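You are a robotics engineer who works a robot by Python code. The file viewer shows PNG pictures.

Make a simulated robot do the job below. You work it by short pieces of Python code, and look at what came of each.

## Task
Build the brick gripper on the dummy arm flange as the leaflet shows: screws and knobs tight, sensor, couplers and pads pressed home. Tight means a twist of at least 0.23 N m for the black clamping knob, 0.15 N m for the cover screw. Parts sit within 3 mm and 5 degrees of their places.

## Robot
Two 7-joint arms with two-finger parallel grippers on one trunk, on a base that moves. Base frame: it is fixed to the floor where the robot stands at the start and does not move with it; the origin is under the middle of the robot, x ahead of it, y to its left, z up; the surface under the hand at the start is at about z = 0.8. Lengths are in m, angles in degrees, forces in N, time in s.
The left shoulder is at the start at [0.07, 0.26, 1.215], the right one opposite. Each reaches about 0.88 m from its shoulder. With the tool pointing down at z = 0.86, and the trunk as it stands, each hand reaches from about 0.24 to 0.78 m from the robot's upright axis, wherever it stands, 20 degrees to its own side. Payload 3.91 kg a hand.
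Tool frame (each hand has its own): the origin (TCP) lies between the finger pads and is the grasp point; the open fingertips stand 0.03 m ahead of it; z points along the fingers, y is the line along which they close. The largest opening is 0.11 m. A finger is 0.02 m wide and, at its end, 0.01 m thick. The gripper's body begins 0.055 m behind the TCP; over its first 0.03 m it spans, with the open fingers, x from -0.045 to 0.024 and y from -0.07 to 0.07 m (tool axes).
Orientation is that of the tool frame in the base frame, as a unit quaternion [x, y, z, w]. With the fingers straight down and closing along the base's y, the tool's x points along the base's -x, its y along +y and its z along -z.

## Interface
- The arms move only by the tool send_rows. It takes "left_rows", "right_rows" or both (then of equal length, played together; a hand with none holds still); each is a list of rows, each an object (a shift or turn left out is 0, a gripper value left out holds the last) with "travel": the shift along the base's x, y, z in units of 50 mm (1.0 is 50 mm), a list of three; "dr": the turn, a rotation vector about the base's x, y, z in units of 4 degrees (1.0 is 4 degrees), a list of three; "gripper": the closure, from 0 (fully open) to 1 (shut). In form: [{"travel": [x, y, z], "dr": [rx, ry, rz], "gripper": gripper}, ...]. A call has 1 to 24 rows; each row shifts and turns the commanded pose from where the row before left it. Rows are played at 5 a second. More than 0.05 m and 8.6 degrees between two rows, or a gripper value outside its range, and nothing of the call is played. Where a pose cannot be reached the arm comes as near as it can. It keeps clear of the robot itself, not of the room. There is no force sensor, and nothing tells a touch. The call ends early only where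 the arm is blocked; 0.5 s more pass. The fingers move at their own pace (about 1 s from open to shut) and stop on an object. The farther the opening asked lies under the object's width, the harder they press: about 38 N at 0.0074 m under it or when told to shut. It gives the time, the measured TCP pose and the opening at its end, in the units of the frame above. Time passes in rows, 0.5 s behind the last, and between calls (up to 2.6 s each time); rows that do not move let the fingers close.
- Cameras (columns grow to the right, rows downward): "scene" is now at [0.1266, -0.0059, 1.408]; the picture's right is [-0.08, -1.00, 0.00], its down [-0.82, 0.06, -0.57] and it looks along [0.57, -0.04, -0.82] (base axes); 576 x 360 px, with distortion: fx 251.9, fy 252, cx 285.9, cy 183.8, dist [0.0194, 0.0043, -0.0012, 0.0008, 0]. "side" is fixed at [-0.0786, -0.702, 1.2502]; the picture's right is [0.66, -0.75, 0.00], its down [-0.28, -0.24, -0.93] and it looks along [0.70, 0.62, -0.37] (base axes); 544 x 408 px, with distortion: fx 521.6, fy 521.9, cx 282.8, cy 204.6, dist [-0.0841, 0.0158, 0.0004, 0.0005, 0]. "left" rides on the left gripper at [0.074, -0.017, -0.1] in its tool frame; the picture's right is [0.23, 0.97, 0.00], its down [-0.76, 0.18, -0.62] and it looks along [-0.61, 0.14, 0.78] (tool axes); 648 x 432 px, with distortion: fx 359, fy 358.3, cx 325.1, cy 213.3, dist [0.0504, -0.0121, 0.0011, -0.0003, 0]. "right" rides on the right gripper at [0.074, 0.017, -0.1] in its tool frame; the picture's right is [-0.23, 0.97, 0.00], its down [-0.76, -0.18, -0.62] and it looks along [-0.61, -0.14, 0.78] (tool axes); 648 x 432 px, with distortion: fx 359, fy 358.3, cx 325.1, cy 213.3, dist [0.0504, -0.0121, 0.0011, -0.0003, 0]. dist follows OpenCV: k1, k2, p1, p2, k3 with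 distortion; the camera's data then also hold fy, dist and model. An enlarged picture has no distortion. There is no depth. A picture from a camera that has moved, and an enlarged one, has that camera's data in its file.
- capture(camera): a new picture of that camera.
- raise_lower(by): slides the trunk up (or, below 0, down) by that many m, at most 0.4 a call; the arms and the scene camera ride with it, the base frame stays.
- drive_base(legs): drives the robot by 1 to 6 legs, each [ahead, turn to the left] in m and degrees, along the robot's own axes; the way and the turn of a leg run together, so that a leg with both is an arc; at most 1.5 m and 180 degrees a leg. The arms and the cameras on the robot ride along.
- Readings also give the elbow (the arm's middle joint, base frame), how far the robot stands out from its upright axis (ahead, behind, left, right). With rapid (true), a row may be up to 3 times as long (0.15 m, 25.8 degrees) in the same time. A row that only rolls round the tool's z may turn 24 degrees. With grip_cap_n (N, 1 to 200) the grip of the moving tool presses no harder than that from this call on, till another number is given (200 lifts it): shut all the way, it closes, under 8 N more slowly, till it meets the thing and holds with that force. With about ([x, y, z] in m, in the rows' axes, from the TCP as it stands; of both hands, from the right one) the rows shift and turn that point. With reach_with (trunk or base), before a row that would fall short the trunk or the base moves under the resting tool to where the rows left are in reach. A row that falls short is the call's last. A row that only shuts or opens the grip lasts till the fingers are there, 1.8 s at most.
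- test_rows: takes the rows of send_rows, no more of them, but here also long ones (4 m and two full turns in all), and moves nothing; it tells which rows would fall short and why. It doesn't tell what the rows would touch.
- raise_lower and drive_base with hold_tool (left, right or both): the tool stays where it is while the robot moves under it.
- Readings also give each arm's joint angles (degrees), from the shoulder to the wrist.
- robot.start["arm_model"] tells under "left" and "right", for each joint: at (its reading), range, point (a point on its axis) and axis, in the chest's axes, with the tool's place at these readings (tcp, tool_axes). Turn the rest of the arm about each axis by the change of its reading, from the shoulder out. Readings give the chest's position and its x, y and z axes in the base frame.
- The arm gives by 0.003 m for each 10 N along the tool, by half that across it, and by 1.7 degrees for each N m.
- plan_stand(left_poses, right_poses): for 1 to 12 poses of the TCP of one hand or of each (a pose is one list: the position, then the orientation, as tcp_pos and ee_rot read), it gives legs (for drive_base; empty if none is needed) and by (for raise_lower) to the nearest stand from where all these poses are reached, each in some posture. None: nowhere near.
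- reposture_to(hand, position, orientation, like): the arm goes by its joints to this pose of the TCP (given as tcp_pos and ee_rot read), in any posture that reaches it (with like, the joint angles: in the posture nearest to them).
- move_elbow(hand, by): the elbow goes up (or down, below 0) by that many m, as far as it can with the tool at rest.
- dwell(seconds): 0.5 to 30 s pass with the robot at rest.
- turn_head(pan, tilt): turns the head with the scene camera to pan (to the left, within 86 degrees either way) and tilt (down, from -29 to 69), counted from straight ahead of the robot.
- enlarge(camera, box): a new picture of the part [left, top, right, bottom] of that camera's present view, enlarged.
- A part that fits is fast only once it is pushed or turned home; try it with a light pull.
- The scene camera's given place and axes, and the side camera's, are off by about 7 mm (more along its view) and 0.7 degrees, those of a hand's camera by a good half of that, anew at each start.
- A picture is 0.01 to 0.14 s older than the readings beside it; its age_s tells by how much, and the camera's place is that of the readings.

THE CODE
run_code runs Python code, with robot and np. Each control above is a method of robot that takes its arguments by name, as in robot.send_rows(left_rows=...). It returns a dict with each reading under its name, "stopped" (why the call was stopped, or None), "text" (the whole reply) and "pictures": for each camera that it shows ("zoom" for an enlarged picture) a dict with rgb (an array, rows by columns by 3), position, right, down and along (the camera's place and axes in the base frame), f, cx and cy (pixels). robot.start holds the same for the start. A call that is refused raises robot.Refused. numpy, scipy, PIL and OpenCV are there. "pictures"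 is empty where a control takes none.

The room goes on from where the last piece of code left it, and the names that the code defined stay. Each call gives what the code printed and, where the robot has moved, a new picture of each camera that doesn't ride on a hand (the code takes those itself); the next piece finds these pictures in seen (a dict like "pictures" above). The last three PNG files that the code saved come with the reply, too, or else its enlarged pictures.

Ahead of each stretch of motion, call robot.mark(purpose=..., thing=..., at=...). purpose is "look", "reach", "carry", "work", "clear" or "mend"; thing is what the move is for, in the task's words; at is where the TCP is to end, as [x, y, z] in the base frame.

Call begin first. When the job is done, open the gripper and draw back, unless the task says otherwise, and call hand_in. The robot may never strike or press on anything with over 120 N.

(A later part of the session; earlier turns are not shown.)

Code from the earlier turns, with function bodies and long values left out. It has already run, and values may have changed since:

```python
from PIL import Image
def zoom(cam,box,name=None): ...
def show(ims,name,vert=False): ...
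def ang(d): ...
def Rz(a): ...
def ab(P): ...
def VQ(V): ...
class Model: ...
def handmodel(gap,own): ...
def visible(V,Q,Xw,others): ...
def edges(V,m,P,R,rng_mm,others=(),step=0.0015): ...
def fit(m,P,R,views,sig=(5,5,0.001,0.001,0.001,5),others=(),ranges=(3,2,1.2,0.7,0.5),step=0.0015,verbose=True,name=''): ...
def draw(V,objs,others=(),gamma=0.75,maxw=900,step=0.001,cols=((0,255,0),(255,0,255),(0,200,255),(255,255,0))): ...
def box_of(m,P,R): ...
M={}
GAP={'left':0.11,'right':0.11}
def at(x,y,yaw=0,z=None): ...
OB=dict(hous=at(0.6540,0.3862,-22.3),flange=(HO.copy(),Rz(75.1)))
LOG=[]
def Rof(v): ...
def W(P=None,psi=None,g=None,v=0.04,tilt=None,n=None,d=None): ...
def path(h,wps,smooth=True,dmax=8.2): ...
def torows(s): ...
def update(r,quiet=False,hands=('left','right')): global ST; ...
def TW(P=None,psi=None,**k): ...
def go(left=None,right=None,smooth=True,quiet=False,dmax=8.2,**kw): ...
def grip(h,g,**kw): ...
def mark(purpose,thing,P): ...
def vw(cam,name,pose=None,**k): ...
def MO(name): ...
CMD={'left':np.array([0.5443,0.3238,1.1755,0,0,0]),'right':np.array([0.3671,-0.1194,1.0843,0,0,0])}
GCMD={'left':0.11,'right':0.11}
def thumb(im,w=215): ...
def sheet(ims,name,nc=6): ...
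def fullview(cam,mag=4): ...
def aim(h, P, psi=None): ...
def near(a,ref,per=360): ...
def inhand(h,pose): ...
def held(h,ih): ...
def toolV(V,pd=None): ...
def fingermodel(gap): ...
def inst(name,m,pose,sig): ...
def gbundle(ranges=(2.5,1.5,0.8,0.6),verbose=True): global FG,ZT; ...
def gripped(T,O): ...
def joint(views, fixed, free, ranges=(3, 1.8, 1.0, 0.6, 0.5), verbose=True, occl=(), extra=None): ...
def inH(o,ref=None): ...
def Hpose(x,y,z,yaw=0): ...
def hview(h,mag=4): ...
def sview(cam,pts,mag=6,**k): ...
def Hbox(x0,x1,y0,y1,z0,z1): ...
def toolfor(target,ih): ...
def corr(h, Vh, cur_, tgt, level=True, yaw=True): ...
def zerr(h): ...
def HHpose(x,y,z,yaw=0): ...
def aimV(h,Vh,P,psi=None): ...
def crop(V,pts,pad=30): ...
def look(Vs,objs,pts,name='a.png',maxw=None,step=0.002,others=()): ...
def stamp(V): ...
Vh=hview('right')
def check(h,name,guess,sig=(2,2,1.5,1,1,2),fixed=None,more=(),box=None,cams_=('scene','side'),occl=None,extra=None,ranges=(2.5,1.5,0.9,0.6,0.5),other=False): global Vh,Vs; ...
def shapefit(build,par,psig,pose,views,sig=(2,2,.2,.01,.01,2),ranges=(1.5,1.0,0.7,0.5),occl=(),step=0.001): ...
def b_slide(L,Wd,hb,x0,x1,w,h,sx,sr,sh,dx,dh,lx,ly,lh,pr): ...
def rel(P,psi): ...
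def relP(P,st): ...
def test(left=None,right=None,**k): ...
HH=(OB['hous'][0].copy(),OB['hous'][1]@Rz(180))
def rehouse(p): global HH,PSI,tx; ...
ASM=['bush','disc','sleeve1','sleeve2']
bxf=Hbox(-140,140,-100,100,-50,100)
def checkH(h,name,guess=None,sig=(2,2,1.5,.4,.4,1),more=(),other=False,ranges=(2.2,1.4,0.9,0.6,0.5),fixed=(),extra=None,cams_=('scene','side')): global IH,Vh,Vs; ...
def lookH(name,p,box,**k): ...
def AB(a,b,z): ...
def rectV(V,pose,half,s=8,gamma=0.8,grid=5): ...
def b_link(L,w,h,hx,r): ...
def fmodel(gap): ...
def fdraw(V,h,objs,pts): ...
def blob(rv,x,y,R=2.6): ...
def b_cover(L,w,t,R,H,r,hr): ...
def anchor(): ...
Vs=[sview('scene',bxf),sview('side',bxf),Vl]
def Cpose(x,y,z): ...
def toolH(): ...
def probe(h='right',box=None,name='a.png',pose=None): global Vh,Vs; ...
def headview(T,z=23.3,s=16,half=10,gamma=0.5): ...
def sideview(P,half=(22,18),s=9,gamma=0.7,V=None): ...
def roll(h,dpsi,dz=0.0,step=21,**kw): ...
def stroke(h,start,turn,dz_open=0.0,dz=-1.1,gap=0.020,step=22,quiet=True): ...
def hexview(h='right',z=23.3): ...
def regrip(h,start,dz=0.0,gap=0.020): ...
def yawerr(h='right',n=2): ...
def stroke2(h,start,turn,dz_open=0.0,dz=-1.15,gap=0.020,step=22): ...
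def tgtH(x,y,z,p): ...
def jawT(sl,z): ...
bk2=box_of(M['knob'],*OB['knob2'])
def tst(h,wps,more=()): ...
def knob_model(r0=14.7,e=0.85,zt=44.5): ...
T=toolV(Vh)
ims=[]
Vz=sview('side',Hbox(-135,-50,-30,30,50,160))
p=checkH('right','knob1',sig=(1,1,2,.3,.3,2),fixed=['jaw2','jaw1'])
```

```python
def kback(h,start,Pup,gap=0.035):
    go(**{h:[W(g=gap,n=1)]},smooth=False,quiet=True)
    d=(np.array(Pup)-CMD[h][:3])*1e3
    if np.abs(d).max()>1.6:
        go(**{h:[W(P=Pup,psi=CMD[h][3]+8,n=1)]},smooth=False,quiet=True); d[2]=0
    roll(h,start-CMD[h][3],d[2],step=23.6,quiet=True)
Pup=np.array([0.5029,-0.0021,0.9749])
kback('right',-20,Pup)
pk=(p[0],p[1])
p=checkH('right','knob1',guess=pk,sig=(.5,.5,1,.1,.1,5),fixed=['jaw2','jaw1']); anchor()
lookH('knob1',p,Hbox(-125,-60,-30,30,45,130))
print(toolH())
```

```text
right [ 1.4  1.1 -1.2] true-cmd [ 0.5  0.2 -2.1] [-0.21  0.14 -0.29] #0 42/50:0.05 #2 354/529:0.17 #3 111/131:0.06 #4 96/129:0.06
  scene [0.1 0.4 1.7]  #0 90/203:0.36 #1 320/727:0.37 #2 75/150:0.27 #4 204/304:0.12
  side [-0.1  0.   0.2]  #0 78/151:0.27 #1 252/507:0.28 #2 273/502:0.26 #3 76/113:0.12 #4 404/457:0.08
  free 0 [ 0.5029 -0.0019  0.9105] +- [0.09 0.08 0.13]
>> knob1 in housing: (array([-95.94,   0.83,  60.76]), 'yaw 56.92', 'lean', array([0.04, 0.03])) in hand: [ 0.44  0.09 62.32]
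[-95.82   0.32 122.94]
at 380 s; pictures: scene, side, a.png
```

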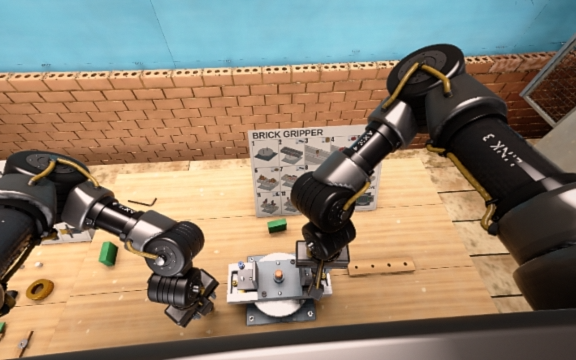

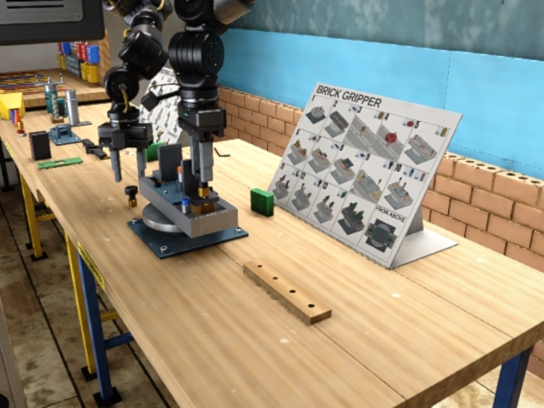

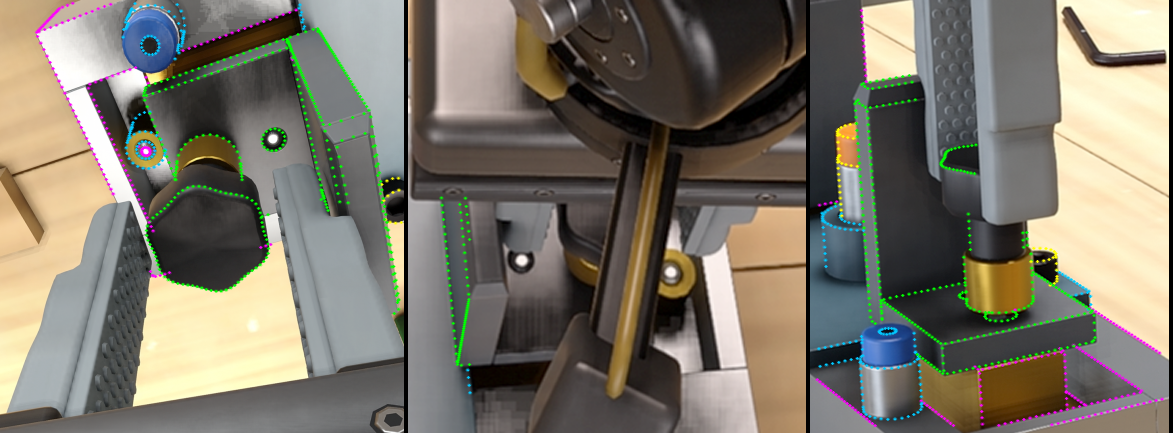

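```python
Pup=np.array([0.5028,-0.0021,0.9757])
for i in range(3):
    if i: kback('right',-20,Pup)
    grip('right',0.0,quiet=True)
    roll('right',-300,-1.04,step=22)
p=checkH('right','knob1',guess=(p[0]-[0,0,0.0031],Rz(180)@p[1]),sig=(.5,.5,1.5,.1,.1,5),fixed=['jaw2','jaw1']); anchor()
lookH('knob1',p,Hbox(-125,-60,-30,30,45,130))
print(toolH())
```

```text
t=384.4 right cmd [   0.5029   -0.0021    0.9739 -320.    ] read-cmd [-0.3  0.5 -1.6] [-0.11 -0.04 -0.48] cam-cmd [-1.2 -0.5 -2. ] [-0.07 -0.07 -0.49] gap 28.3 q [84, 5, -120, 129, -70, -24, 157]
t=394.0 right cmd [   0.5028   -0.0021    0.9747 -320.    ] read-cmd [ 0.3 -0.1  0.3] [-0.11 -0.04 -0.74] cam-cmd [ 0.7 -0.3 -0.7] [-0.14 -0.01 -0.76] gap 27.9 q [83, 5, -120, 128, -70, -24, 157]
t=402.1 right cmd [   0.5028   -0.0021    0.9747 -320.    ] read-cmd [-0.6  0.1 -1.5] [-0.36 -0.01 -0.38] cam-cmd [-0.4  0.4 -2.3] [-0.21  0.02 -0.47] gap 27.9 q [83, 5, -119, 128, -70, -24, 157]
  right [0.6 0.1 1. ] true-cmd [ 0.2  0.4 -1.3] [-0.26  0.06 -0.36] #0 86/126:0.19 #2 341/447:0.14 #3 89/106:0.09 #4 285/309:0.06
  scene [-0.4  0.1  2.5]  #0 94/219:0.35 #1 186/727:0.47 #2 101/177:0.24 #4 293/426:0.11
  side [-0.2 -0.1  0.1]  #0 93/151:0.23 #1 245/507:0.29 #2 271/553:0.30 #3 101/134:0.08 #4 400/458:0.08
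  free 0 [ 0.5026 -0.0018  0.9078] +- [0.1  0.09 0.15]
>> knob1 in housing: (array([-95.43,   0.7 ,  57.84]), 'yaw -122.95', 'lean', array([-0.02,  0.02])) in hand: [ 0.18  0.3  65.59]
[-95.16   0.37 123.48]
at 402 s; pictures: scene, side, a.png
```

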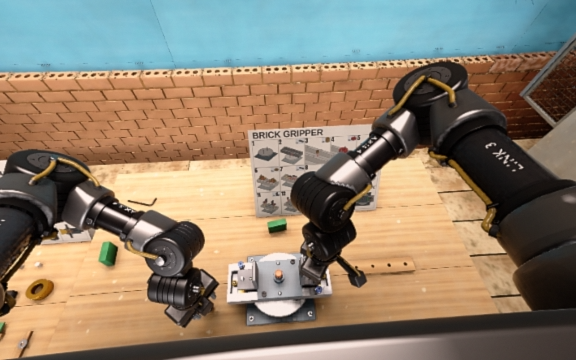

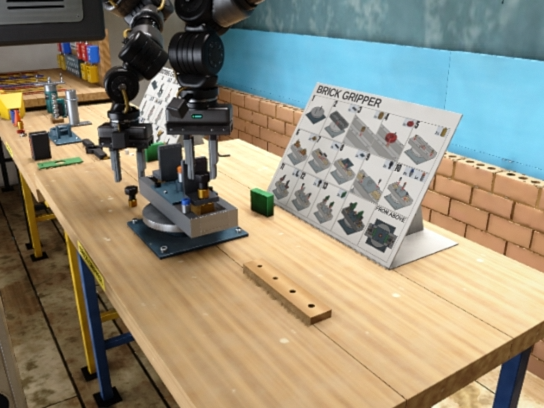

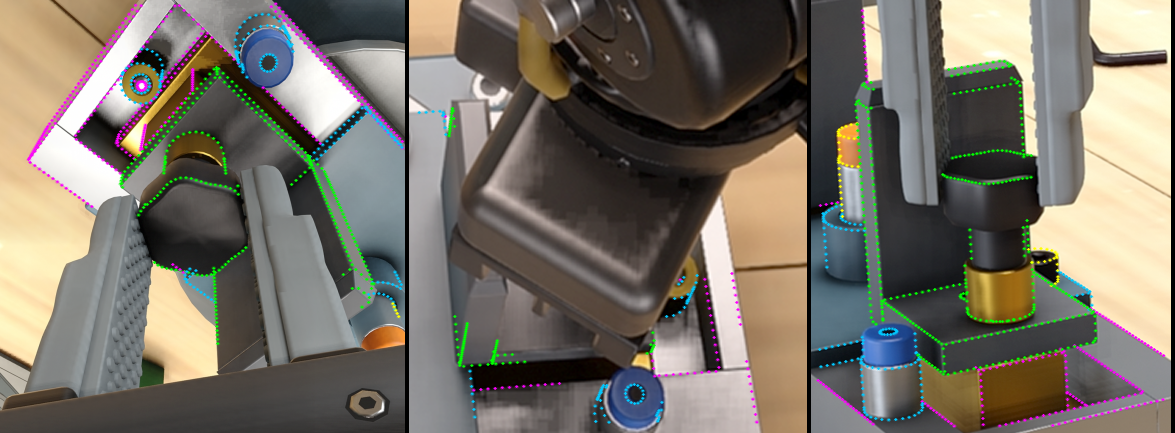

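```python
kback('right',-20,Pup)
grip('right',0.0,quiet=True)
roll('right',-300,-1.04,step=22)
p=checkH('right','knob1',guess=(p[0]-[0,0,0.00104],Rz(60)@p[1]),sig=(.5,.5,1.5,.1,.1,5),more=['jaw1'],fixed=['jaw2']); anchor()
lookH('knob1',p,Hbox(-125,-60,-30,30,45,130))
print(toolH())
def gapview(P,n=4,cam='side'):
    acc=0
    for i in range(n):
        V=sview(cam,P+np.array([[x,y,z] for x in(-.02,.02) for y in(-.02,.02) for z in(-.015,.02)]))
        r_=sideview(P,half=(20,16),s=14,V=V,gamma=0.6); acc=acc+r_['im'].astype(float)/n
    r_['im']=acc.astype(np.uint8); return r_
show([gapview(HHpose(-95.7,0.6,60)[0])],'b.png')
```

```text
t=410.2 right cmd [   0.5028   -0.0021    0.9747 -320.    ] read-cmd [ 0.1  0.3 -0.2] [-0.28 -0.23  0.6 ] cam-cmd [-1.2 -0.7 -1.1] [-0.35 -0.22  0.35] gap 27.8 q [83, 5, -120, 128, -70, -24, 156]
  right [0.3 0.6 0.6] true-cmd [-0.9 -0.1 -0.5] [-0.36 -0.24  0.47] #0 111/127:0.11 #2 65/108:0.11 #3 285/311:0.04 #4 429/454:0.14
  scene [-0.6  0.   2.3]  #0 89/219:0.37 #1 274/727:0.41 #3 290/426:0.09 #4 115/191:0.14
  side [-0.2 -0.2 -0. ]  #0 107/150:0.13 #1 254/507:0.29 #2 96/132:0.14 #3 399/457:0.09 #4 226/547:0.33
  free 0 [ 0.5023 -0.002   0.9064] +- [0.12 0.11 0.15]
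   jaw1 (array([-54.7 ,  -0.1 ,  46.35]), 'yaw 178.88', 'lean', array([0.28, 0.12]))
>> knob1 in housing: (array([-95.25,   0.55,  56.45]), 'yaw -63.18', 'lean', array([0.01, 0.04])) in hand: [-0.48  0.46 67.77]
[-95.56   0.83 124.26]
at 410 s; pictures: scene, side, a.png, b.png
```

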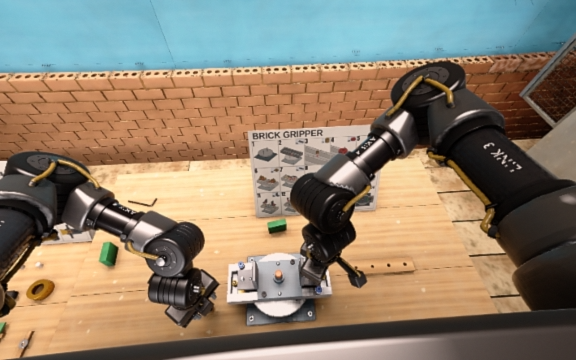

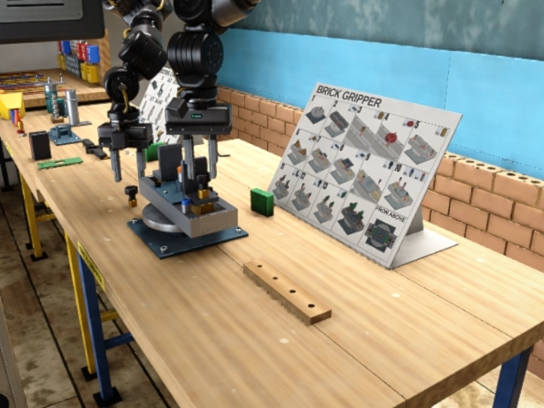

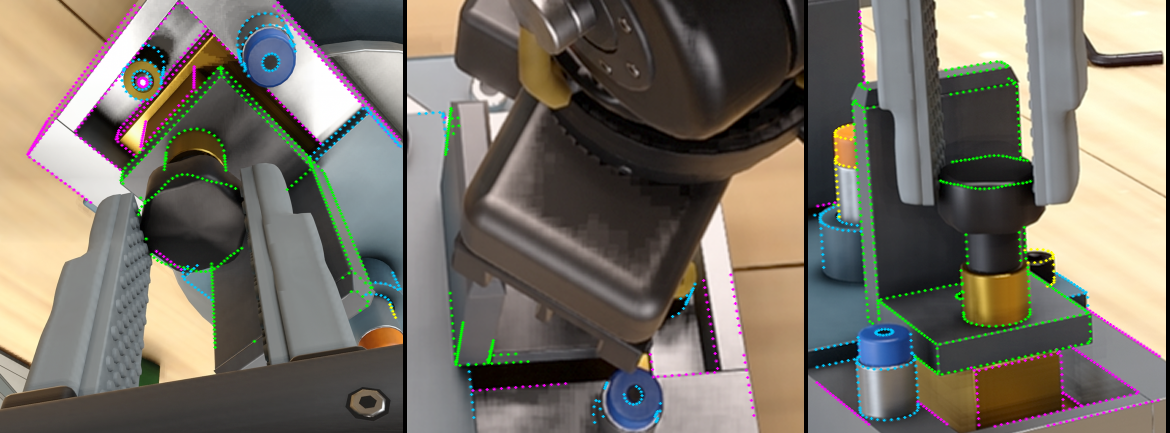

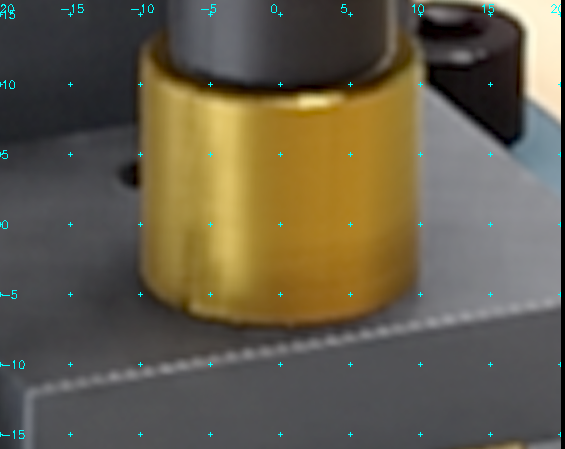

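```python
def headview(h,Pk,n=3):
    acc=0
    for i in range(n):
        V=hview(h); T=toolV(V)
        c=T[0]+T[1]@[0,0,(T[0][2]-(Pk[2]+0.0445))]
        r_=rectV(V,(c,np.c_[T[1][:,1],T[1][:,0],-T[1][:,2]]),(22,22),s=11,gamma=0.5); acc=acc+r_['im'].astype(float)/n
    r_['im']=acc.astype(np.uint8); return r_
hv1=headview('right',p[0])
show([hv1],'a.png')
for l in [l for l in LOG if l[1]=='right'][-16:]: print([np.round(x,2) if not isinstance(x,str) else x for x in l])
```

```text
[np.float64(379.5), 'right', array([  0.5 ,  -0.  ,   0.97, -20.  ,   0.  ,   0.  ]), array([-0.2,  0.1, -1.4]), array([-0.95, -0.86, -0.87]), array([-0.21,  0.15, -0.17]), array([-0.23,  0.12, -0.26]), np.float64(0.04), array([  87.1,    2.7, -124.6,  128.5,  -63.3,  -23.1, -143.3])]
[np.float64(380.7), 'right', array([  0.5 ,  -0.  ,   0.97, -20.  ,   0.  ,   0.  ]), array([-0.7,  0.4, -3. ]), array([-3.48,  0.48, -1.01]), array([-0.21,  0.15, -0.17]), array([-0.18,  0.22, -0.22]), np.float64(0.03), array([  87.1,    2.6, -124.7,  128.6,  -63.4,  -23.1, -143.2])]
[np.float64(384.4), 'right', array([   0.5 ,   -0.  ,    0.97, -320.  ,    0.  ,    0.  ]), array([-0.3 ,  0.5 , -1.56]), array([-1.24, -0.51, -2.02]), array([-0.11, -0.04, -0.48]), array([-0.07, -0.07, -0.49]), np.float64(0.03), array([  83.5,    5. , -119.8,  128.6,  -69.5,  -23.8,  156.8])]
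[np.float64(385.9), 'right', array([   0.5 ,   -0.  ,    0.97, -320.  ,    0.  ,    0.  ]), array([-0.3 ,  1.1 , -1.26]), array([-2.14, -0.76, -1.13]), array([ 0.  ,  0.  , -0.48]), array([-0.15, -0.18, -0.49]), np.float64(0.04), array([  83.4,    4.9, -119.8,  128.6,  -69.6,  -23.8,  157. ])]
[np.float64(386.5), 'right', array([   0.5 ,   -0.  ,    0.98, -312.  ,    0.  ,    0.  ]), array([-0.2, -0.9, -0.9]), array([-1.94, -0.23, -0.32]), array([-0.06, -0.15, -0.2 ]), array([-0.14, -0.17, -0.34]), np.float64(0.04), array([  83.7,    5. , -119.6,  129. ,  -69.7,  -23.6,  149.1])]
[np.float64(389.5), 'right', array([  0.5 ,  -0.  ,   0.98, -20.  ,   0.  ,   0.  ]), array([-0.1,  0.2,  0. ]), array([-1.23,  0.3 ,  0.1 ]), array([-0.21,  0.15, -0.04]), array([-0.16,  0.11, -0.14]), np.float64(0.04), array([  87.3,    2.6, -124.9,  128.7,  -63.1,  -23.1, -143.3])]
[np.float64(390.5), 'right', array([  0.5 ,  -0.  ,   0.98, -20.  ,   0.  ,   0.  ]), array([ 0.3,  0.5, -0.1]), array([-1.16, -0.68,  0.26]), array([-0.11,  0.02, -0.39]), array([-0.09, -0.09, -0.51]), np.float64(0.03), array([  87.2,    2.6, -124.9,  128.8,  -63.1,  -23.4, -142.8])]
[np.float64(394.0), 'right', array([   0.5 ,   -0.  ,    0.97, -320.  ,    0.  ,    0.  ]), array([ 0.3 , -0.1 ,  0.34]), array([ 0.71, -0.35, -0.73]), array([-0.11, -0.04, -0.74]), array([-0.14, -0.01, -0.76]), np.float64(0.03), array([  83.2,    5.1, -119.6,  128.2,  -69.8,  -23.7,  156.8])]
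[np.float64(394.7), 'right', array([   0.5 ,   -0.  ,    0.97, -320.  ,    0.  ,    0.  ]), array([ 0.2 ,  0.3 , -2.26]), array([-1.06, -0.22, -2.4 ]), array([-0.25,  0.03, -0.38]), array([-0.07, -0.  , -0.33]), np.float64(0.04), array([  83.1,    5.1, -119.7,  128.1,  -69.7,  -23.8,  156.2])]
[np.float64(397.8), 'right', array([  0.5 ,  -0.  ,   0.98, -20.  ,   0.  ,   0.  ]), array([-1.2,  0.2, -0.6]), array([-1.63,  0.98, -0.74]), array([-0.09,  0.13,  0.08]), array([ 0.01,  0.11, -0.25]), np.float64(0.04), array([  87.4,    2.5, -125. ,  128.8,  -62.8,  -23.1, -143.2])]
[np.float64(398.9), 'right', array([  0.5 ,  -0.  ,   0.98, -20.  ,   0.  ,   0.  ]), array([ 0.2, -0.3, -2.2]), array([-0.11, -0.02, -1.61]), array([-0.07,  0.25, -0.51]), array([-0.08,  0.15, -0.55]), np.float64(0.03), array([  87.4,    2.6, -124.9,  128.5,  -62.8,  -22.9, -143.2])]
[np.float64(402.1), 'right', array([   0.5 ,   -0.  ,    0.97, -320.  ,    0.  ,    0.  ]), array([-0.6 ,  0.1 , -1.46]), array([-0.42,  0.36, -2.31]), array([-0.36, -0.01, -0.38]), array([-0.21,  0.02, -0.47]), np.float64(0.03), array([  83.1,    5.2, -119. ,  128.5,  -70.5,  -23.5,  156.9])]
[np.float64(402.9), 'right', array([   0.5 ,   -0.  ,    0.97, -320.  ,    0.  ,    0.  ]), array([ 0.5 ,  0.5 , -0.76]), array([-0.73, -0.08, -2.2 ]), array([-0.29,  0.14, -0.38]), array([-0.14,  0.05, -0.54]), np.float64(0.04), array([  83. ,    5.1, -119. ,  128.6,  -70.5,  -23.6,  157. ])]
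[np.float64(406.2), 'right', array([  0.5 ,  -0.  ,   0.98, -20.  ,   0.  ,   0.  ]), array([-1. ,  0.2, -0.4]), array([-0.55, -0.73, -0.58]), array([-0.25, -0.07, -0.15]), array([-0.35, -0.15, -0.22]), np.float64(0.04), array([  87.2,    2.4, -124.9,  128.5,  -63.1,  -23.2, -143.1])]
[np.float64(406.9), 'right', array([  0.5 ,  -0.  ,   0.98, -20.  ,   0.  ,   0.  ]), array([-0.8,  0. , -0.5]), array([-0.32, -0.87, -0.7 ]), array([-0.36, -0.05, -0.15]), array([-0.43, -0.17, -0.23]), np.float64(0.03), array([  87.2,    2.3, -124.9,  128.5,  -63.2,  -23.2, -143. ])]
[np.float64(410.2), 'right', array([   0.5 ,   -0.  ,    0.97, -320.  ,    0.  ,    0.  ]), array([ 0.1 ,  0.3 , -0.16]), array([-1.19, -0.72, -1.12]), array([-0.28, -0.23,  0.6 ]), array([-0.35, -0.22,  0.35]), np.float64(0.03), array([  83.1,    4.7, -119.7,  128.4,  -70.1,  -24. ,  156.3])]
at 410 s; pictures: a.png
```

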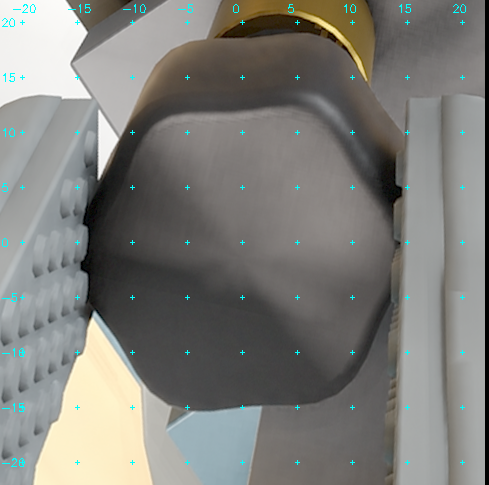

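```python
go(right=[W(n=2,d=[0,0,0]),W(psi=-332,n=3)],smooth=False,grip_cap_n=200)
hv2=headview('right',p[0])
show([hv1,hv2],'a.png')
p=checkH('right','knob1',guess=(p[0],Rz(28)@p[1]),sig=(.5,.5,1.5,.1,.1,10),more=['jaw1'],fixed=['jaw2']); anchor()
lookH('knob1',p,Hbox(-125,-60,-30,30,45,130),name='b.png')
```

```text
t=411.5 right cmd [   0.5028   -0.0021    0.9747 -332.    ] read-cmd [ 1.5 -0.8 -0.3] [-0.08 -0.14  0.24] cam-cmd [-0.8  0.3  0. ] [-0.09 -0.1   0.24] gap 27.3 q [83, 5, -119, 128, -70, -24, 168]
  right [ 0.8 -0.3 -0.3] true-cmd [ 0.  -0.  -0.3] [-0.03 -0.02  0.2 ] #0 98/120:0.16 #1 61/79:0.15 #2 91/107:0.07 #3 250/290:0.05 #4 425/483:0.13
  scene [-0.5 -0.4  2.1]  #0 97/217:0.36 #1 351/727:0.32 #3 291/414:0.14 #4 108/201:0.22
  side [-0.2 -0.1 -0. ]  #0 102/150:0.17 #1 253/507:0.26 #2 92/131:0.12 #3 392/456:0.09 #4 282/515:0.26
  free 0 [ 0.502  -0.0024  0.9071] +- [0.12 0.11 0.15]
   jaw1 (array([-54.98,  -0.22,  46.39]), 'yaw 178.69', 'lean', array([0.27, 0.12]))
>> knob1 in housing: (array([-95.66,   0.71,  57.14]), 'yaw -30.84', 'lean', array([-0.01,  0.03])) in hand: [ 0.85  0.21 67.33]
Traceback (most recent call last):
  File "code157", line 5, in <module>
    lookH('knob1',p,Hbox(-125,-60,-30,30,45,130),name='b.png')
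    ~~~~~^^^^^^^^^^^^^^^^^^^^^^^^^^^^^^^^^^^^^^^^^^^^^^^^^^^^^
TypeError: lookH() got multiple values for argument 'name'
at 411 s; pictures: scene, side, a.png
```

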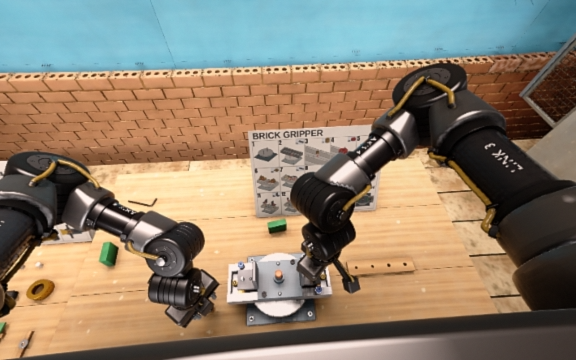

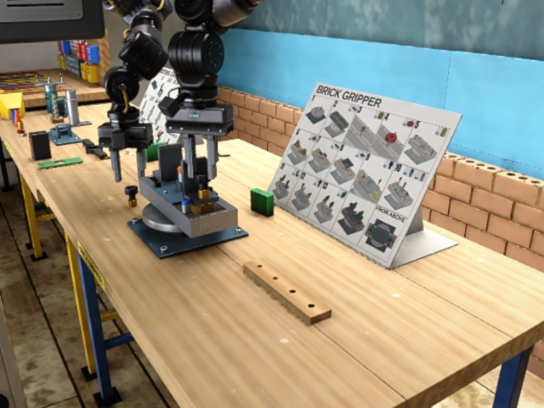

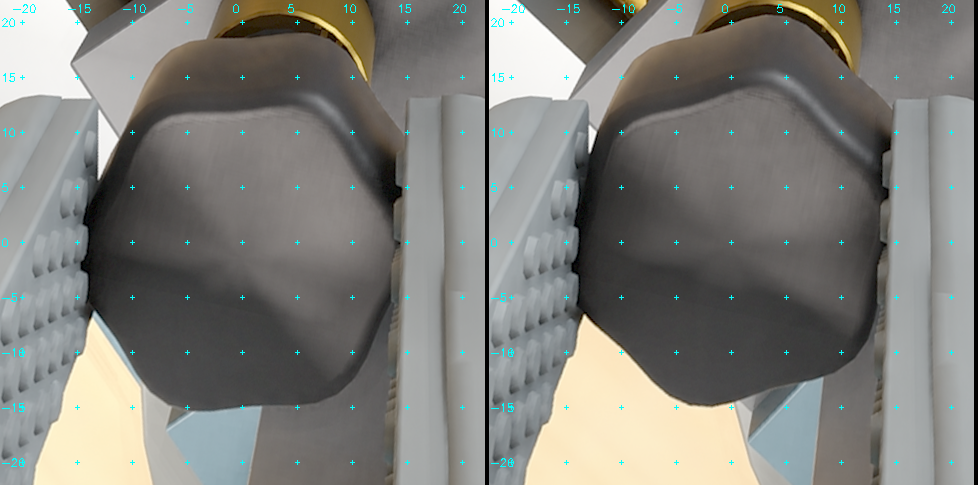

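```python
OB['knob1']=(HHpose(-95.6,0.7,56.5)[0],p[1]); ASM.append('knob1')
z=zoom('side',[335,175,415,255]); Image.fromarray(z['rgb']).save('c.png')
o2=check('left','knob',OB['knob2'],sig=(2,2,.2,.01,.01,5),fixed=[MO('hous'),MO('flange'),MO('jaw1'),MO('jaw2')],box=np.vstack([bk2,bxf]),occl=[MO(n) for n in ASM if n[:3]!='jaw'])
look(Vs,[(M['knob'],o2[0])],bk2+0,name='b.png',step=0.001); print(o2[0][0],ang(o2[0][1][:,0])); VhL=Vh
PcL,psL=aimV('left',VhL,o2[0][0]+[0,0,0.0635],psi=ang(o2[0][1][:,0])-150); print(PcL,psL)
D1=OB['pad1'][0]
wr=[dict(d=[0,0,36],v=0.02),dict(P=[0.60,0.0,1.0],psi=-305,g=0.036),dict(P=[0.685,0.034,0.945],psi=-280),dict(P=[D1[0],D1[1],0.894],psi=-275.9,v=0.02)]
S2=HHpose(95.35,0.1,68)[0]; Pt2=S2+[0.0005,0.0005,0.0068+0.0635]
wl=[dict(d=[0,0,50],v=0.03),dict(P=HHpose(170,35,120)[0],psi=-118),dict(P=HHpose(120,10,145)[0],psi=-90),dict(P=Pt2+[0,0,0.003],psi=-75,v=0.025),dict(P=Pt2,v=0.01)]
cv=lambda ws:[TW(**{k:v for k,v in w.items() if k not in('v','g')}) for w in ws]
test(right=cv(wr),left=cv([dict(d=[0,0,0])]*3+[dict(P=PcL,psi=psL)]+wl+[dict(d=[0,0,-13]),dict(psi=-130),dict(psi=-180),dict(psi=-230),dict(psi=-280),dict(psi=-330),dict(psi=-385)]))
```

```text
left [-1.5 -0.2 -1.9] true-cmd [-0.3  0.2 -0.7] [ 0.3  -0.05  0.06] #0 95/98:0.09 #1 9/16:0.19 #4 90/123:0.14
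  scene [-0.5 -0.4  1.7]  #0 287/414:0.11 #1 97/216:0.35 #2 110/201:0.23 #3 348/727:0.32 #4 29/72:0.18
  side [-0.2  0.2 -0.2]  #0 386/455:0.09 #1 98/150:0.23 #2 246/514:0.30 #3 247/507:0.27 #4 125/161:0.14
  free 0 [0.5325 0.2908 0.8005] +- [0.1  0.1  0.11]
  in housing: (array([195.33,  47.74, -49.44]), 'yaw -67.50', 'lean', array([-0., -0.]))
  in hand: [ 0.59  0.54 88.86]
[0.5325 0.2908 0.8005] 7.378058006973881
[0.5328 0.2906 0.8646] -142.68180890683004
every row is in reach
at 411 s; pictures: scene, side, c.png, b.png
```

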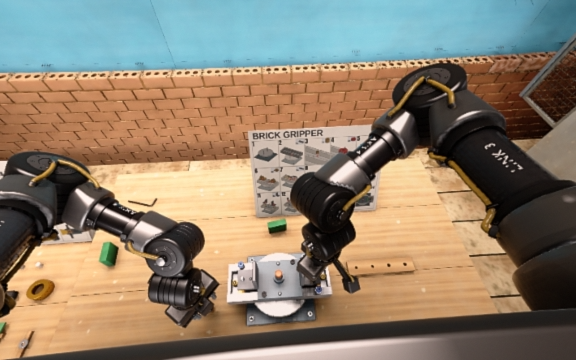

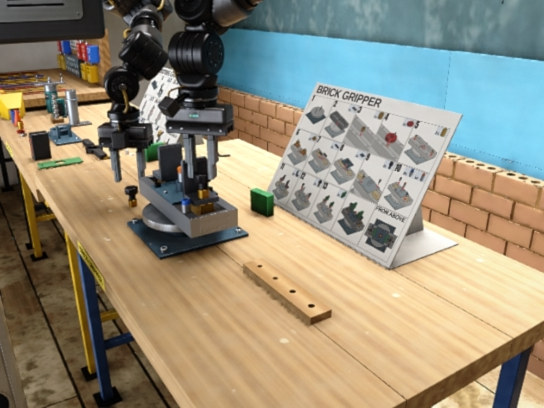

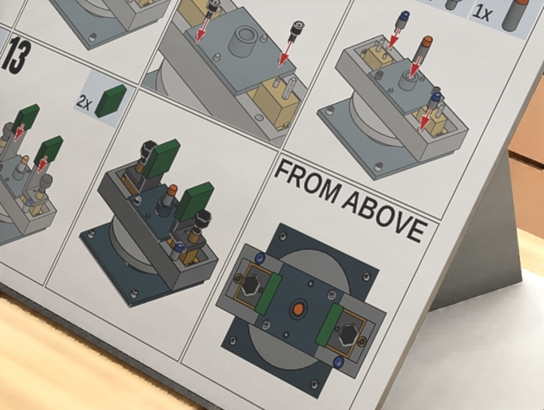

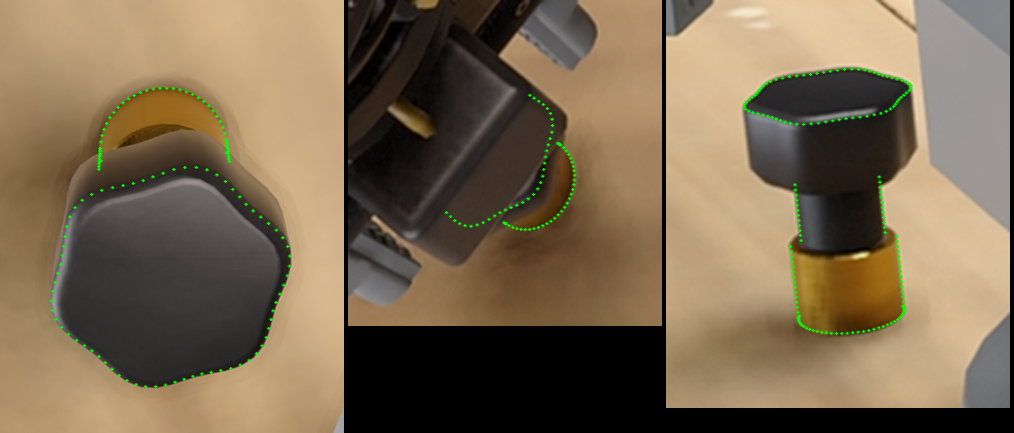

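```python
OB['knob2']=o2[0]
mark('clear','black clamping knob',CMD['right'][:3]+[0,0,0.036])
go(right=[W(g=0.036,n=1)],smooth=False,quiet=True)
mark('reach','pad',[D1[0],D1[1],0.894])
go(right=[W(**w) for w in wr])
PcL[2]-=0.0004
mark('reach','black clamping knob',PcL)
go(left=[W(P=PcL,psi=psL,v=0.012,g=0.040)])
grip('left',0.0)
o=check('left','knob',OB['knob2'],sig=(2,2,.3,.05,.05,4),fixed=[MO('hous'),MO('flange'),MO('jaw1'),MO('jaw2')],box=np.vstack([bk2,bxf]),occl=[MO(n) for n in ASM if n[:3]!='jaw'])
look(Vs,[(M['knob'],o[0])],bk2+0,step=0.001)
T=toolV(Vh); IH=(T[1].T@(o[0][0]-T[0]),T[1].T@o[0][1]); print(IH)
tst('left',wl,[dict(d=[0,0,-13]),dict(psi=-130),dict(psi=-180),dict(psi=-230),dict(psi=-280),dict(psi=-330),dict(psi=-385)])
```

```text
t=415.7 right cmd [   0.703    0.04     0.894 -275.9  ] read-cmd [ 0.  -0.5 -1.8] [-0.09 -0.08 -0.18] cam-cmd [-2.4  0.2 -1.8] [-0.12 -0.13 -0.27] gap 36.3 q [78, -6, -123, 72, -57, -2, 72]
t=417.0 left cmd [   0.5328    0.2906    0.8642 -142.6818] read-cmd [ 1.6 -0.8 -1.8] [ 0.15 -0.43 -0.12] cam-cmd [ 2.  -0.8 -0.8] [ 0.2  -0.4   0.08] gap 39.6 q [64, 23, -124, 122, -63, -44, 58]
t=417.8 left cmd [   0.5328    0.2906    0.8642 -142.6818] read-cmd [ 1.4 -0.8 -2. ] [ 0.15 -0.43 -0.12] cam-cmd [ 1.8 -0.8 -0.9] [ 0.2  -0.37  0.08] gap 28.3 q [64, 23, -124, 122, -63, -44, 58]
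  left [-2.3  0.7 -1.2] true-cmd [-0.5 -0.2 -2.1] [ 0.11 -0.39 -0.02] #0 27/27:0.02 #4 78/102:0.09
  scene [-0.3 -0.4  1.2]  #0 391/515:0.07 #1 90/240:0.42 #2 273/665:0.34 #3 337/727:0.33 #4 9/46:0.28
  side [-0.2  0.2 -0.2]  #0 384/455:0.09 #1 101/150:0.23 #2 359/620:0.28 #3 242/507:0.29 #4 105/130:0.11
  free 0 [0.5329 0.2911 0.8006] +- [0.11 0.14 0.11]
  in housing: (array([195.72,  47.37, -49.33]), 'yaw -67.59', 'lean', array([-0.01,  0.  ]))
  in hand: [ 0.51 -0.31 61.6 ]
(array([ 0.0005, -0.0003,  0.0616]), array([[ 0.866 ,  0.5001,  0.0065],
       [ 0.5001, -0.866 ,  0.0026],
       [ 0.007 ,  0.001 , -1.    ]]))
every row is in reach
at 418 s; pictures: scene, side, a.png
```

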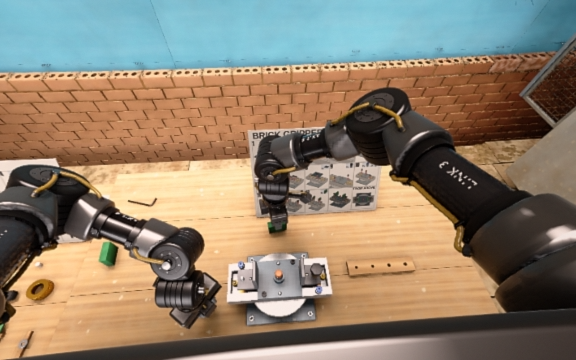

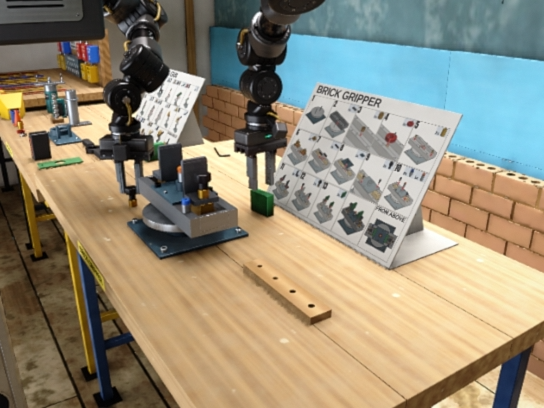

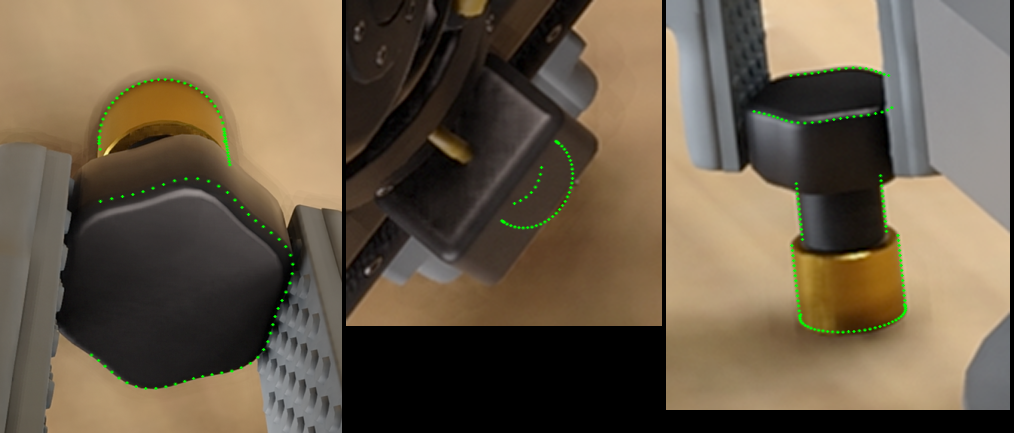

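```python
Pt2=S2+[0.0005,0.0005,0.0072+0.0616]
wl[3]['P']=Pt2+[0,0,0.003]; wl[4]['P']=Pt2
mark('carry','black clamping knob',Pt2)
go(left=[W(**w) for w in wl])
p=checkH('left','knob2',sig=(2,2,1.5,.3,.3,2),more=['jaw2'],fixed=['jaw1']); anchor()
lookH('knob2',p,Hbox(60,125,-30,30,45,130))
print(toolH())
```

```text
t=420.9 left cmd [  0.5529   0.1824   0.9867 -75.    ] read-cmd [ 0.8 -1.1 -1.2] [ 0.3   0.2  -0.05] cam-cmd [2.8 0.  1. ] [0.36 0.23 0.17] gap 28.3 q [85, 4, -119, 128, -69, -21, 151]
  left [-2.5 -0.7 -1. ] true-cmd [ 0.2 -0.6  0. ] [0.36 0.27 0.11] #0 95/121:0.12 #1 21/24:0.05 #2 86/105:0.08 #3 265/315:0.09 #4 388/505:0.10
  scene [-0.3 -0.2  1.1]  #0 61/228:0.48 #1 256/665:0.36 #3 338/440:0.06 #4 183/413:0.33
  side [-0.1  0.  -0. ]  #0 106/150:0.12 #1 386/620:0.24 #2 24/34:0.17 #3 423/456:0.10 #4 294/508:0.19
  free 0 [0.5525 0.1825 0.9249] +- [0.13 0.13 0.12]
   jaw2 (array([54.17,  0.54, 46.16]), 'yaw -0.24', 'lean', array([-0.52,  0.12]))
>> knob2 in housing: (array([96.13, -0.15, 75.05]), 'yaw -0.64', 'lean', array([-0.13, -0.69])) in hand: [ 0.46 -0.23 61.8 ]
[ 95.54  -0.97 136.82]
at 421 s; pictures: scene, side, a.png
```

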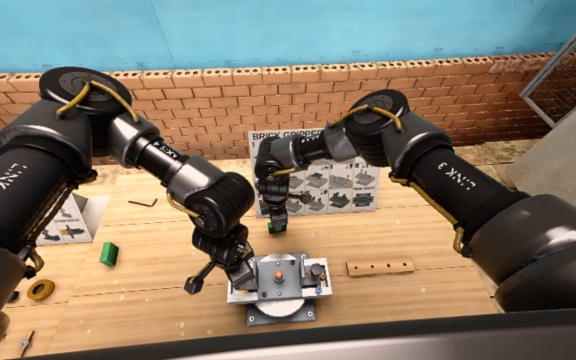

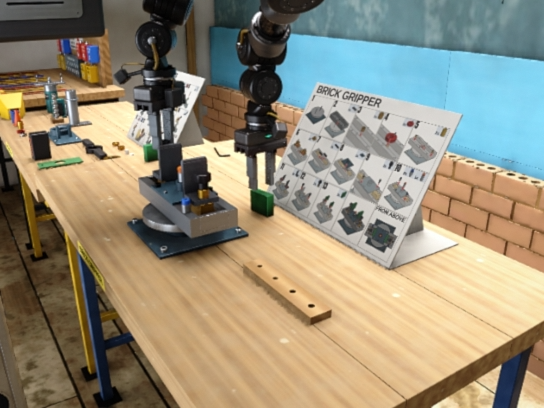

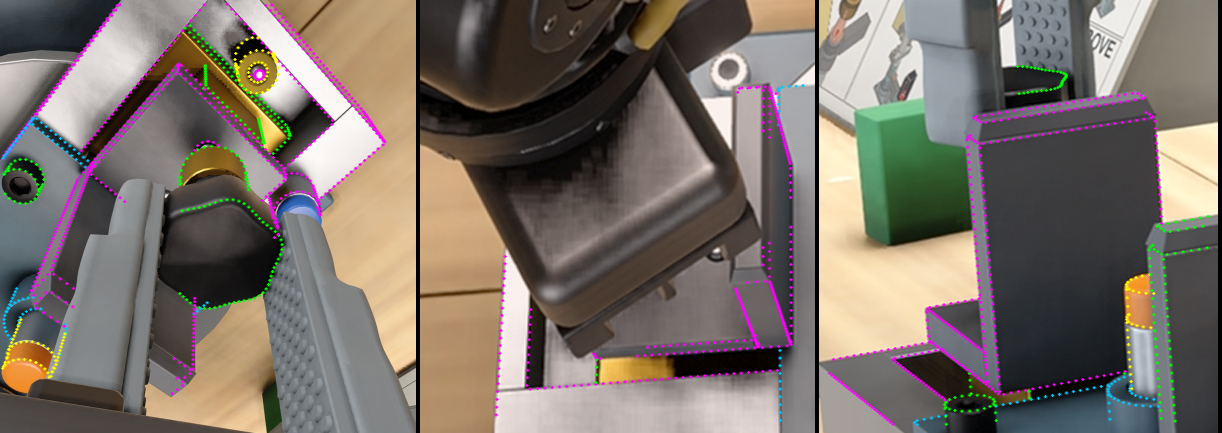

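```python
k=corr('left',Vh,p,tgtH(95.2,0.3,69.5,p),level=False,yaw=False)
mark('carry','black clamping knob',k['P']+[0,0,-0.008])
go(left=[W(**k,v=0.003),W(d=[0,0,-5],v=0.002)])
p=checkH('left','knob2',sig=(1,1,2,.3,.3,2),fixed=['jaw2','jaw1']); anchor()
lookH('knob2',p,Hbox(60,125,-30,30,45,130))
print(toolH())
```

```text
t=422.4 left cmd [  0.5522   0.1816   0.9762 -75.    ] read-cmd [0.7 0.2 0. ] [ 0.39  0.13 -0.05] cam-cmd [ 1.5 -0.3  0.1] [0.25 0.18 0.02] gap 28.3 q [84, 4, -120, 127, -69, -23, 150]
  left [-1.4 -0.1 -0.9] true-cmd [ 0.1 -0.4 -0.8] [ 0.35  0.21 -0.1 ] #0 105/124:0.10 #1 364/481:0.12 #3 92/114:0.06 #4 291/309:0.07
  scene [-0.3 -0.3  1.3]  #0 60/219:0.47 #1 163/316:0.28 #2 245/665:0.41 #4 334/435:0.06
  side [-0.1 -0.  -0. ]  #0 106/150:0.13 #1 283/508:0.18 #2 416/620:0.22 #4 417/457:0.10
  free 0 [0.5518 0.1817 0.9132] +- [0.11 0.15 0.33]
>> knob2 in housing: (array([95.21,  0.32, 63.25]), 'yaw 0.02', 'lean', array([-0.22, -0.69])) in hand: [ 0.19 -0.24 62.22]
[ 94.86  -0.3  125.48]
at 422 s; pictures: scene, side, a.png
```

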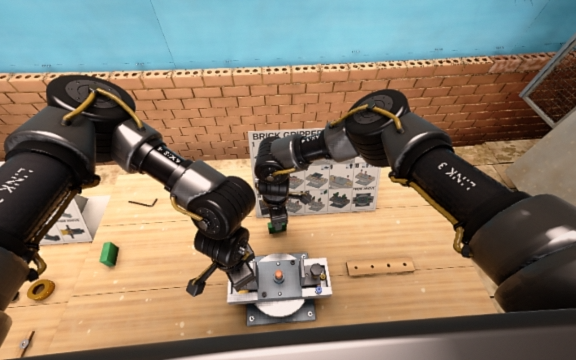

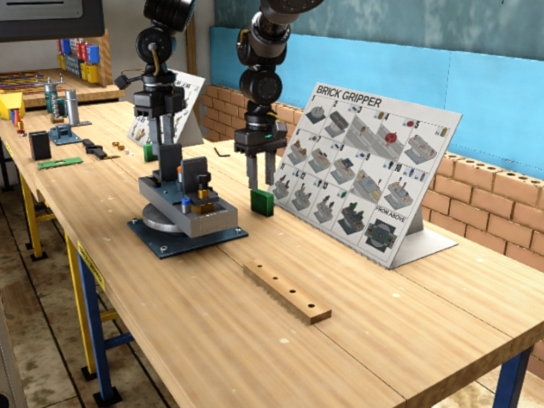

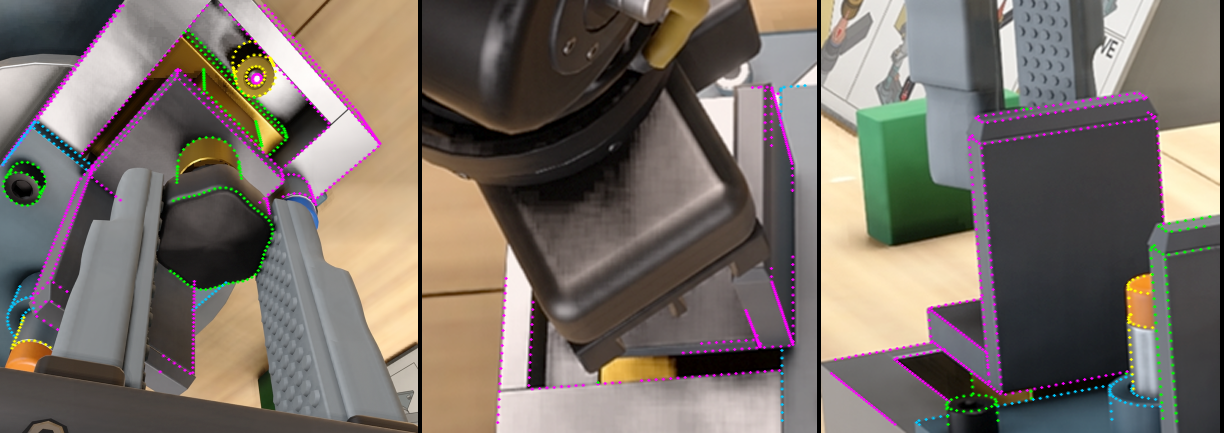

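```python
go(left=[W(d=[0,0,-4.4],v=0.002)])
p=checkH('left','knob2',sig=(1,1,2,.3,.3,2),fixed=['jaw2','jaw1']); anchor()
print(toolH())
e=(toolV(Vh)[0][2]-CMD['left'][2])*1e3; print('deflection',e)
if 0.3<e<4.5:
    mark('work','black clamping knob',CMD['left'][:3])
    roll('left',-300,0.0,step=20)
    p=checkH('left','knob2',sig=(1,1,2,.3,.3,2),fixed=['jaw2','jaw1']); anchor()
    print(toolH())
lookH('knob2',p,Hbox(60,125,-30,30,45,130))
```

```text
t=423.6 left cmd [  0.5522   0.1816   0.9718 -75.    ] read-cmd [-1.  -0.7  2. ] [ 0.48  0.06 -0.05] cam-cmd [1.2 0.3 2.2] [0.45 0.09 0.08] gap 28.3 q [83, 4, -120, 127, -69, -23, 150]
  left [-1.1 -1.3 -0.3] true-cmd [ 0.1 -1.   1.9] [ 0.6   0.09 -0.16] #0 102/125:0.13 #1 333/467:0.17 #3 94/113:0.07 #4 274/300:0.04
  scene [-0.2 -0.5  0.8]  #0 59/219:0.44 #1 154/310:0.30 #2 264/665:0.37 #4 332/433:0.05
  side [-0.1  0.  -0.1]  #0 107/150:0.17 #1 295/508:0.25 #2 392/619:0.26 #4 431/456:0.11
  free 0 [0.5519 0.1815 0.9115] +- [0.11 0.15 0.34]
>> knob2 in housing: (array([95.35,  0.2 , 61.56]), 'yaw 0.21', 'lean', array([-0.64, -0.72])) in hand: [ 0.3  -0.23 62.22]
[ 94.6   -0.41 123.81]
deflection 1.928379665063873
t=427.1 left cmd [   0.5522    0.1816    0.9718 -375.    ] read-cmd [ 0.4 -0.2  0.7] [-0.11  0.01 -0.17] cam-cmd [0.4 1.  0.6] [-0.04  0.01 -0.08] gap 28.3 q [89, 0, -128, 127, -59, -23, -150]
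  left [-0.3 -1.8  0.5] true-cmd [ 0.1 -0.7  1.1] [-0.04  0.05 -0.29] #0 34/47:0.16 #1 404/581:0.17 #2 22/23:0.03 #3 93/115:0.09 #4 84/115:0.11
  scene [-0.3 -1.   0.4]  #0 91/213:0.39 #1 147/270:0.27 #2 262/665:0.39 #4 236/320:0.08
  side [-0.1 -0.  -0.2]  #0 84/150:0.26 #1 259/507:0.27 #2 409/619:0.24 #3 10/16:0.13 #4 384/456:0.13
  free 0 [0.5516 0.1808 0.911 ] +- [0.11 0.09 0.14]
>> knob2 in housing: (array([94.99,  0.56, 61.1 ]), 'yaw 59.38', 'lean', array([ 0.51, -0.51])) in hand: [ 0.61 -0.21 61.95]
[ 95.26  -0.1  123.01]
at 427 s; pictures: scene, side, a.png
```

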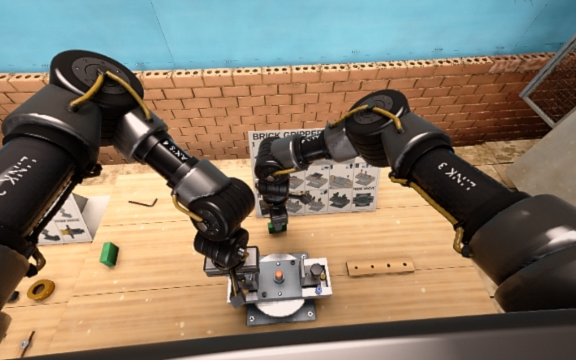

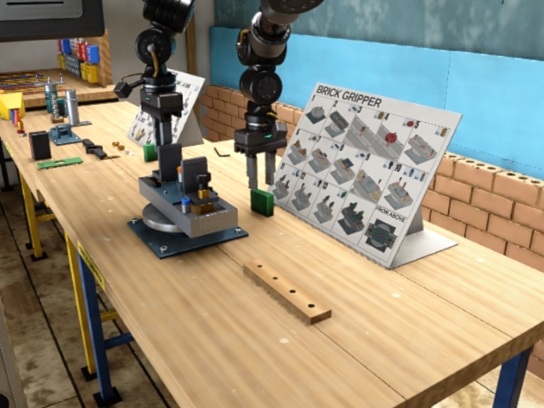

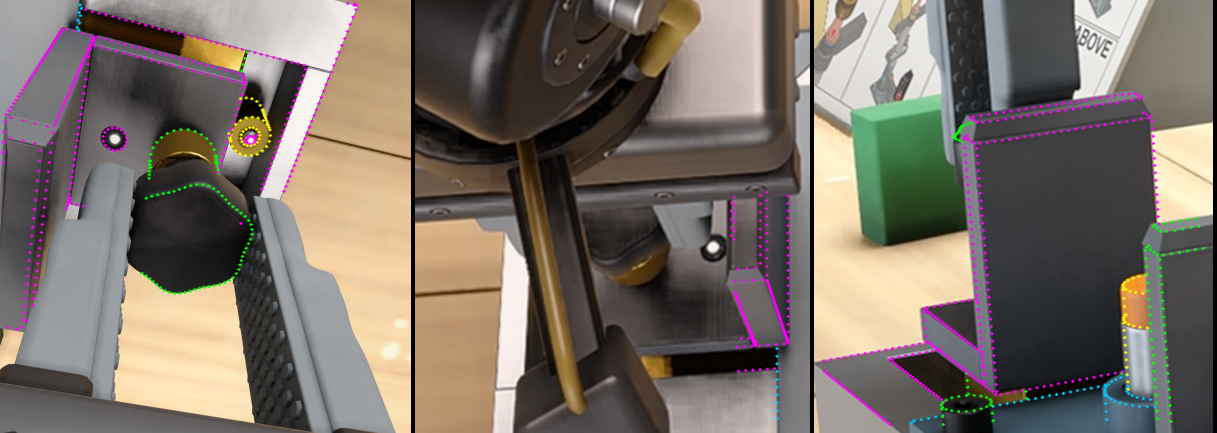

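```python
PupL=np.array([0.5520,0.1814,0.9758])
go(left=[W(d=[-0.1,-0.1,2.3],n=1),W(P=PupL,g=0.035,n=1)],smooth=False,quiet=True)
roll('left',-75-CMD['left'][3],0,step=23.6,quiet=True)
for i in range(3):
    if i: kback('left',-75,PupL)
    grip('left',0.0,quiet=True)
    roll('left',-300,-1.04,step=22)
p=checkH('left','knob2',guess=(p[0]-[0,0,0.0031],Rz(180)@Rz(ang(p[1][:,0]))),sig=(.5,.5,1.5,.1,.1,5),fixed=['jaw2','jaw1']); anchor()
lookH('knob2',p,Hbox(60,125,-30,30,45,130))
print(toolH())
hv1=headview('left',p[0]); show([hv1],'b.png')
```

```text
t=434.7 left cmd [   0.552     0.1814    0.9748 -375.    ] read-cmd [ 0.9 -1.  -1.1] [ 0.11 -0.01 -0.06] cam-cmd [ 2.1  1.1 -1.6] [ 0.13 -0.03  0.13] gap 28.1 q [89, 0, -128, 127, -58, -23, -149]
t=442.5 left cmd [   0.552     0.1814    0.9748 -375.    ] read-cmd [-0.2 -0.7 -0.9] [-0.01 -0.11  0.05] cam-cmd [ 0.1  0.3 -0.9] [ 0.04 -0.01 -0.05] gap 27.6 q [89, 0, -128, 128, -58, -23, -149]
t=450.2 left cmd [   0.552     0.1814    0.9748 -375.    ] read-cmd [ 1.2  0.1 -2.3] [ 0.14  0.21 -0.06] cam-cmd [ 1.4  0.3 -2. ] [ 0.22  0.13 -0.03] gap 27.8 q [89, 0, -128, 127, -58, -22, -150]
  left [-0.6 -1.6 -0.9] true-cmd [ 0.8 -1.3 -3. ] [0.34 0.19 0.02] #0 42/47:0.06 #1 409/589:0.14 #3 94/111:0.07 #4 98/120:0.07
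  scene [-0.1 -1.2  0.7]  #0 88/212:0.37 #1 126/264:0.31 #2 234/665:0.38 #4 223/274:0.10
  side [-0.1 -0.2 -0.2]  #0 58/151:0.38 #1 171/507:0.38 #2 339/620:0.26 #3 8/15:0.19 #4 366/455:0.14
  free 0 [0.5516 0.1803 0.9076] +- [0.1  0.08 0.15]
>> knob2 in housing: (array([95.02,  0.86, 57.8 ]), 'yaw -120.74', 'lean', array([-0.05,  0.02])) in hand: [ 0.83 -0.42 64.17]
[ 95.14  -0.29 121.9 ]
at 450 s; pictures: scene, side, a.png, b.png
```

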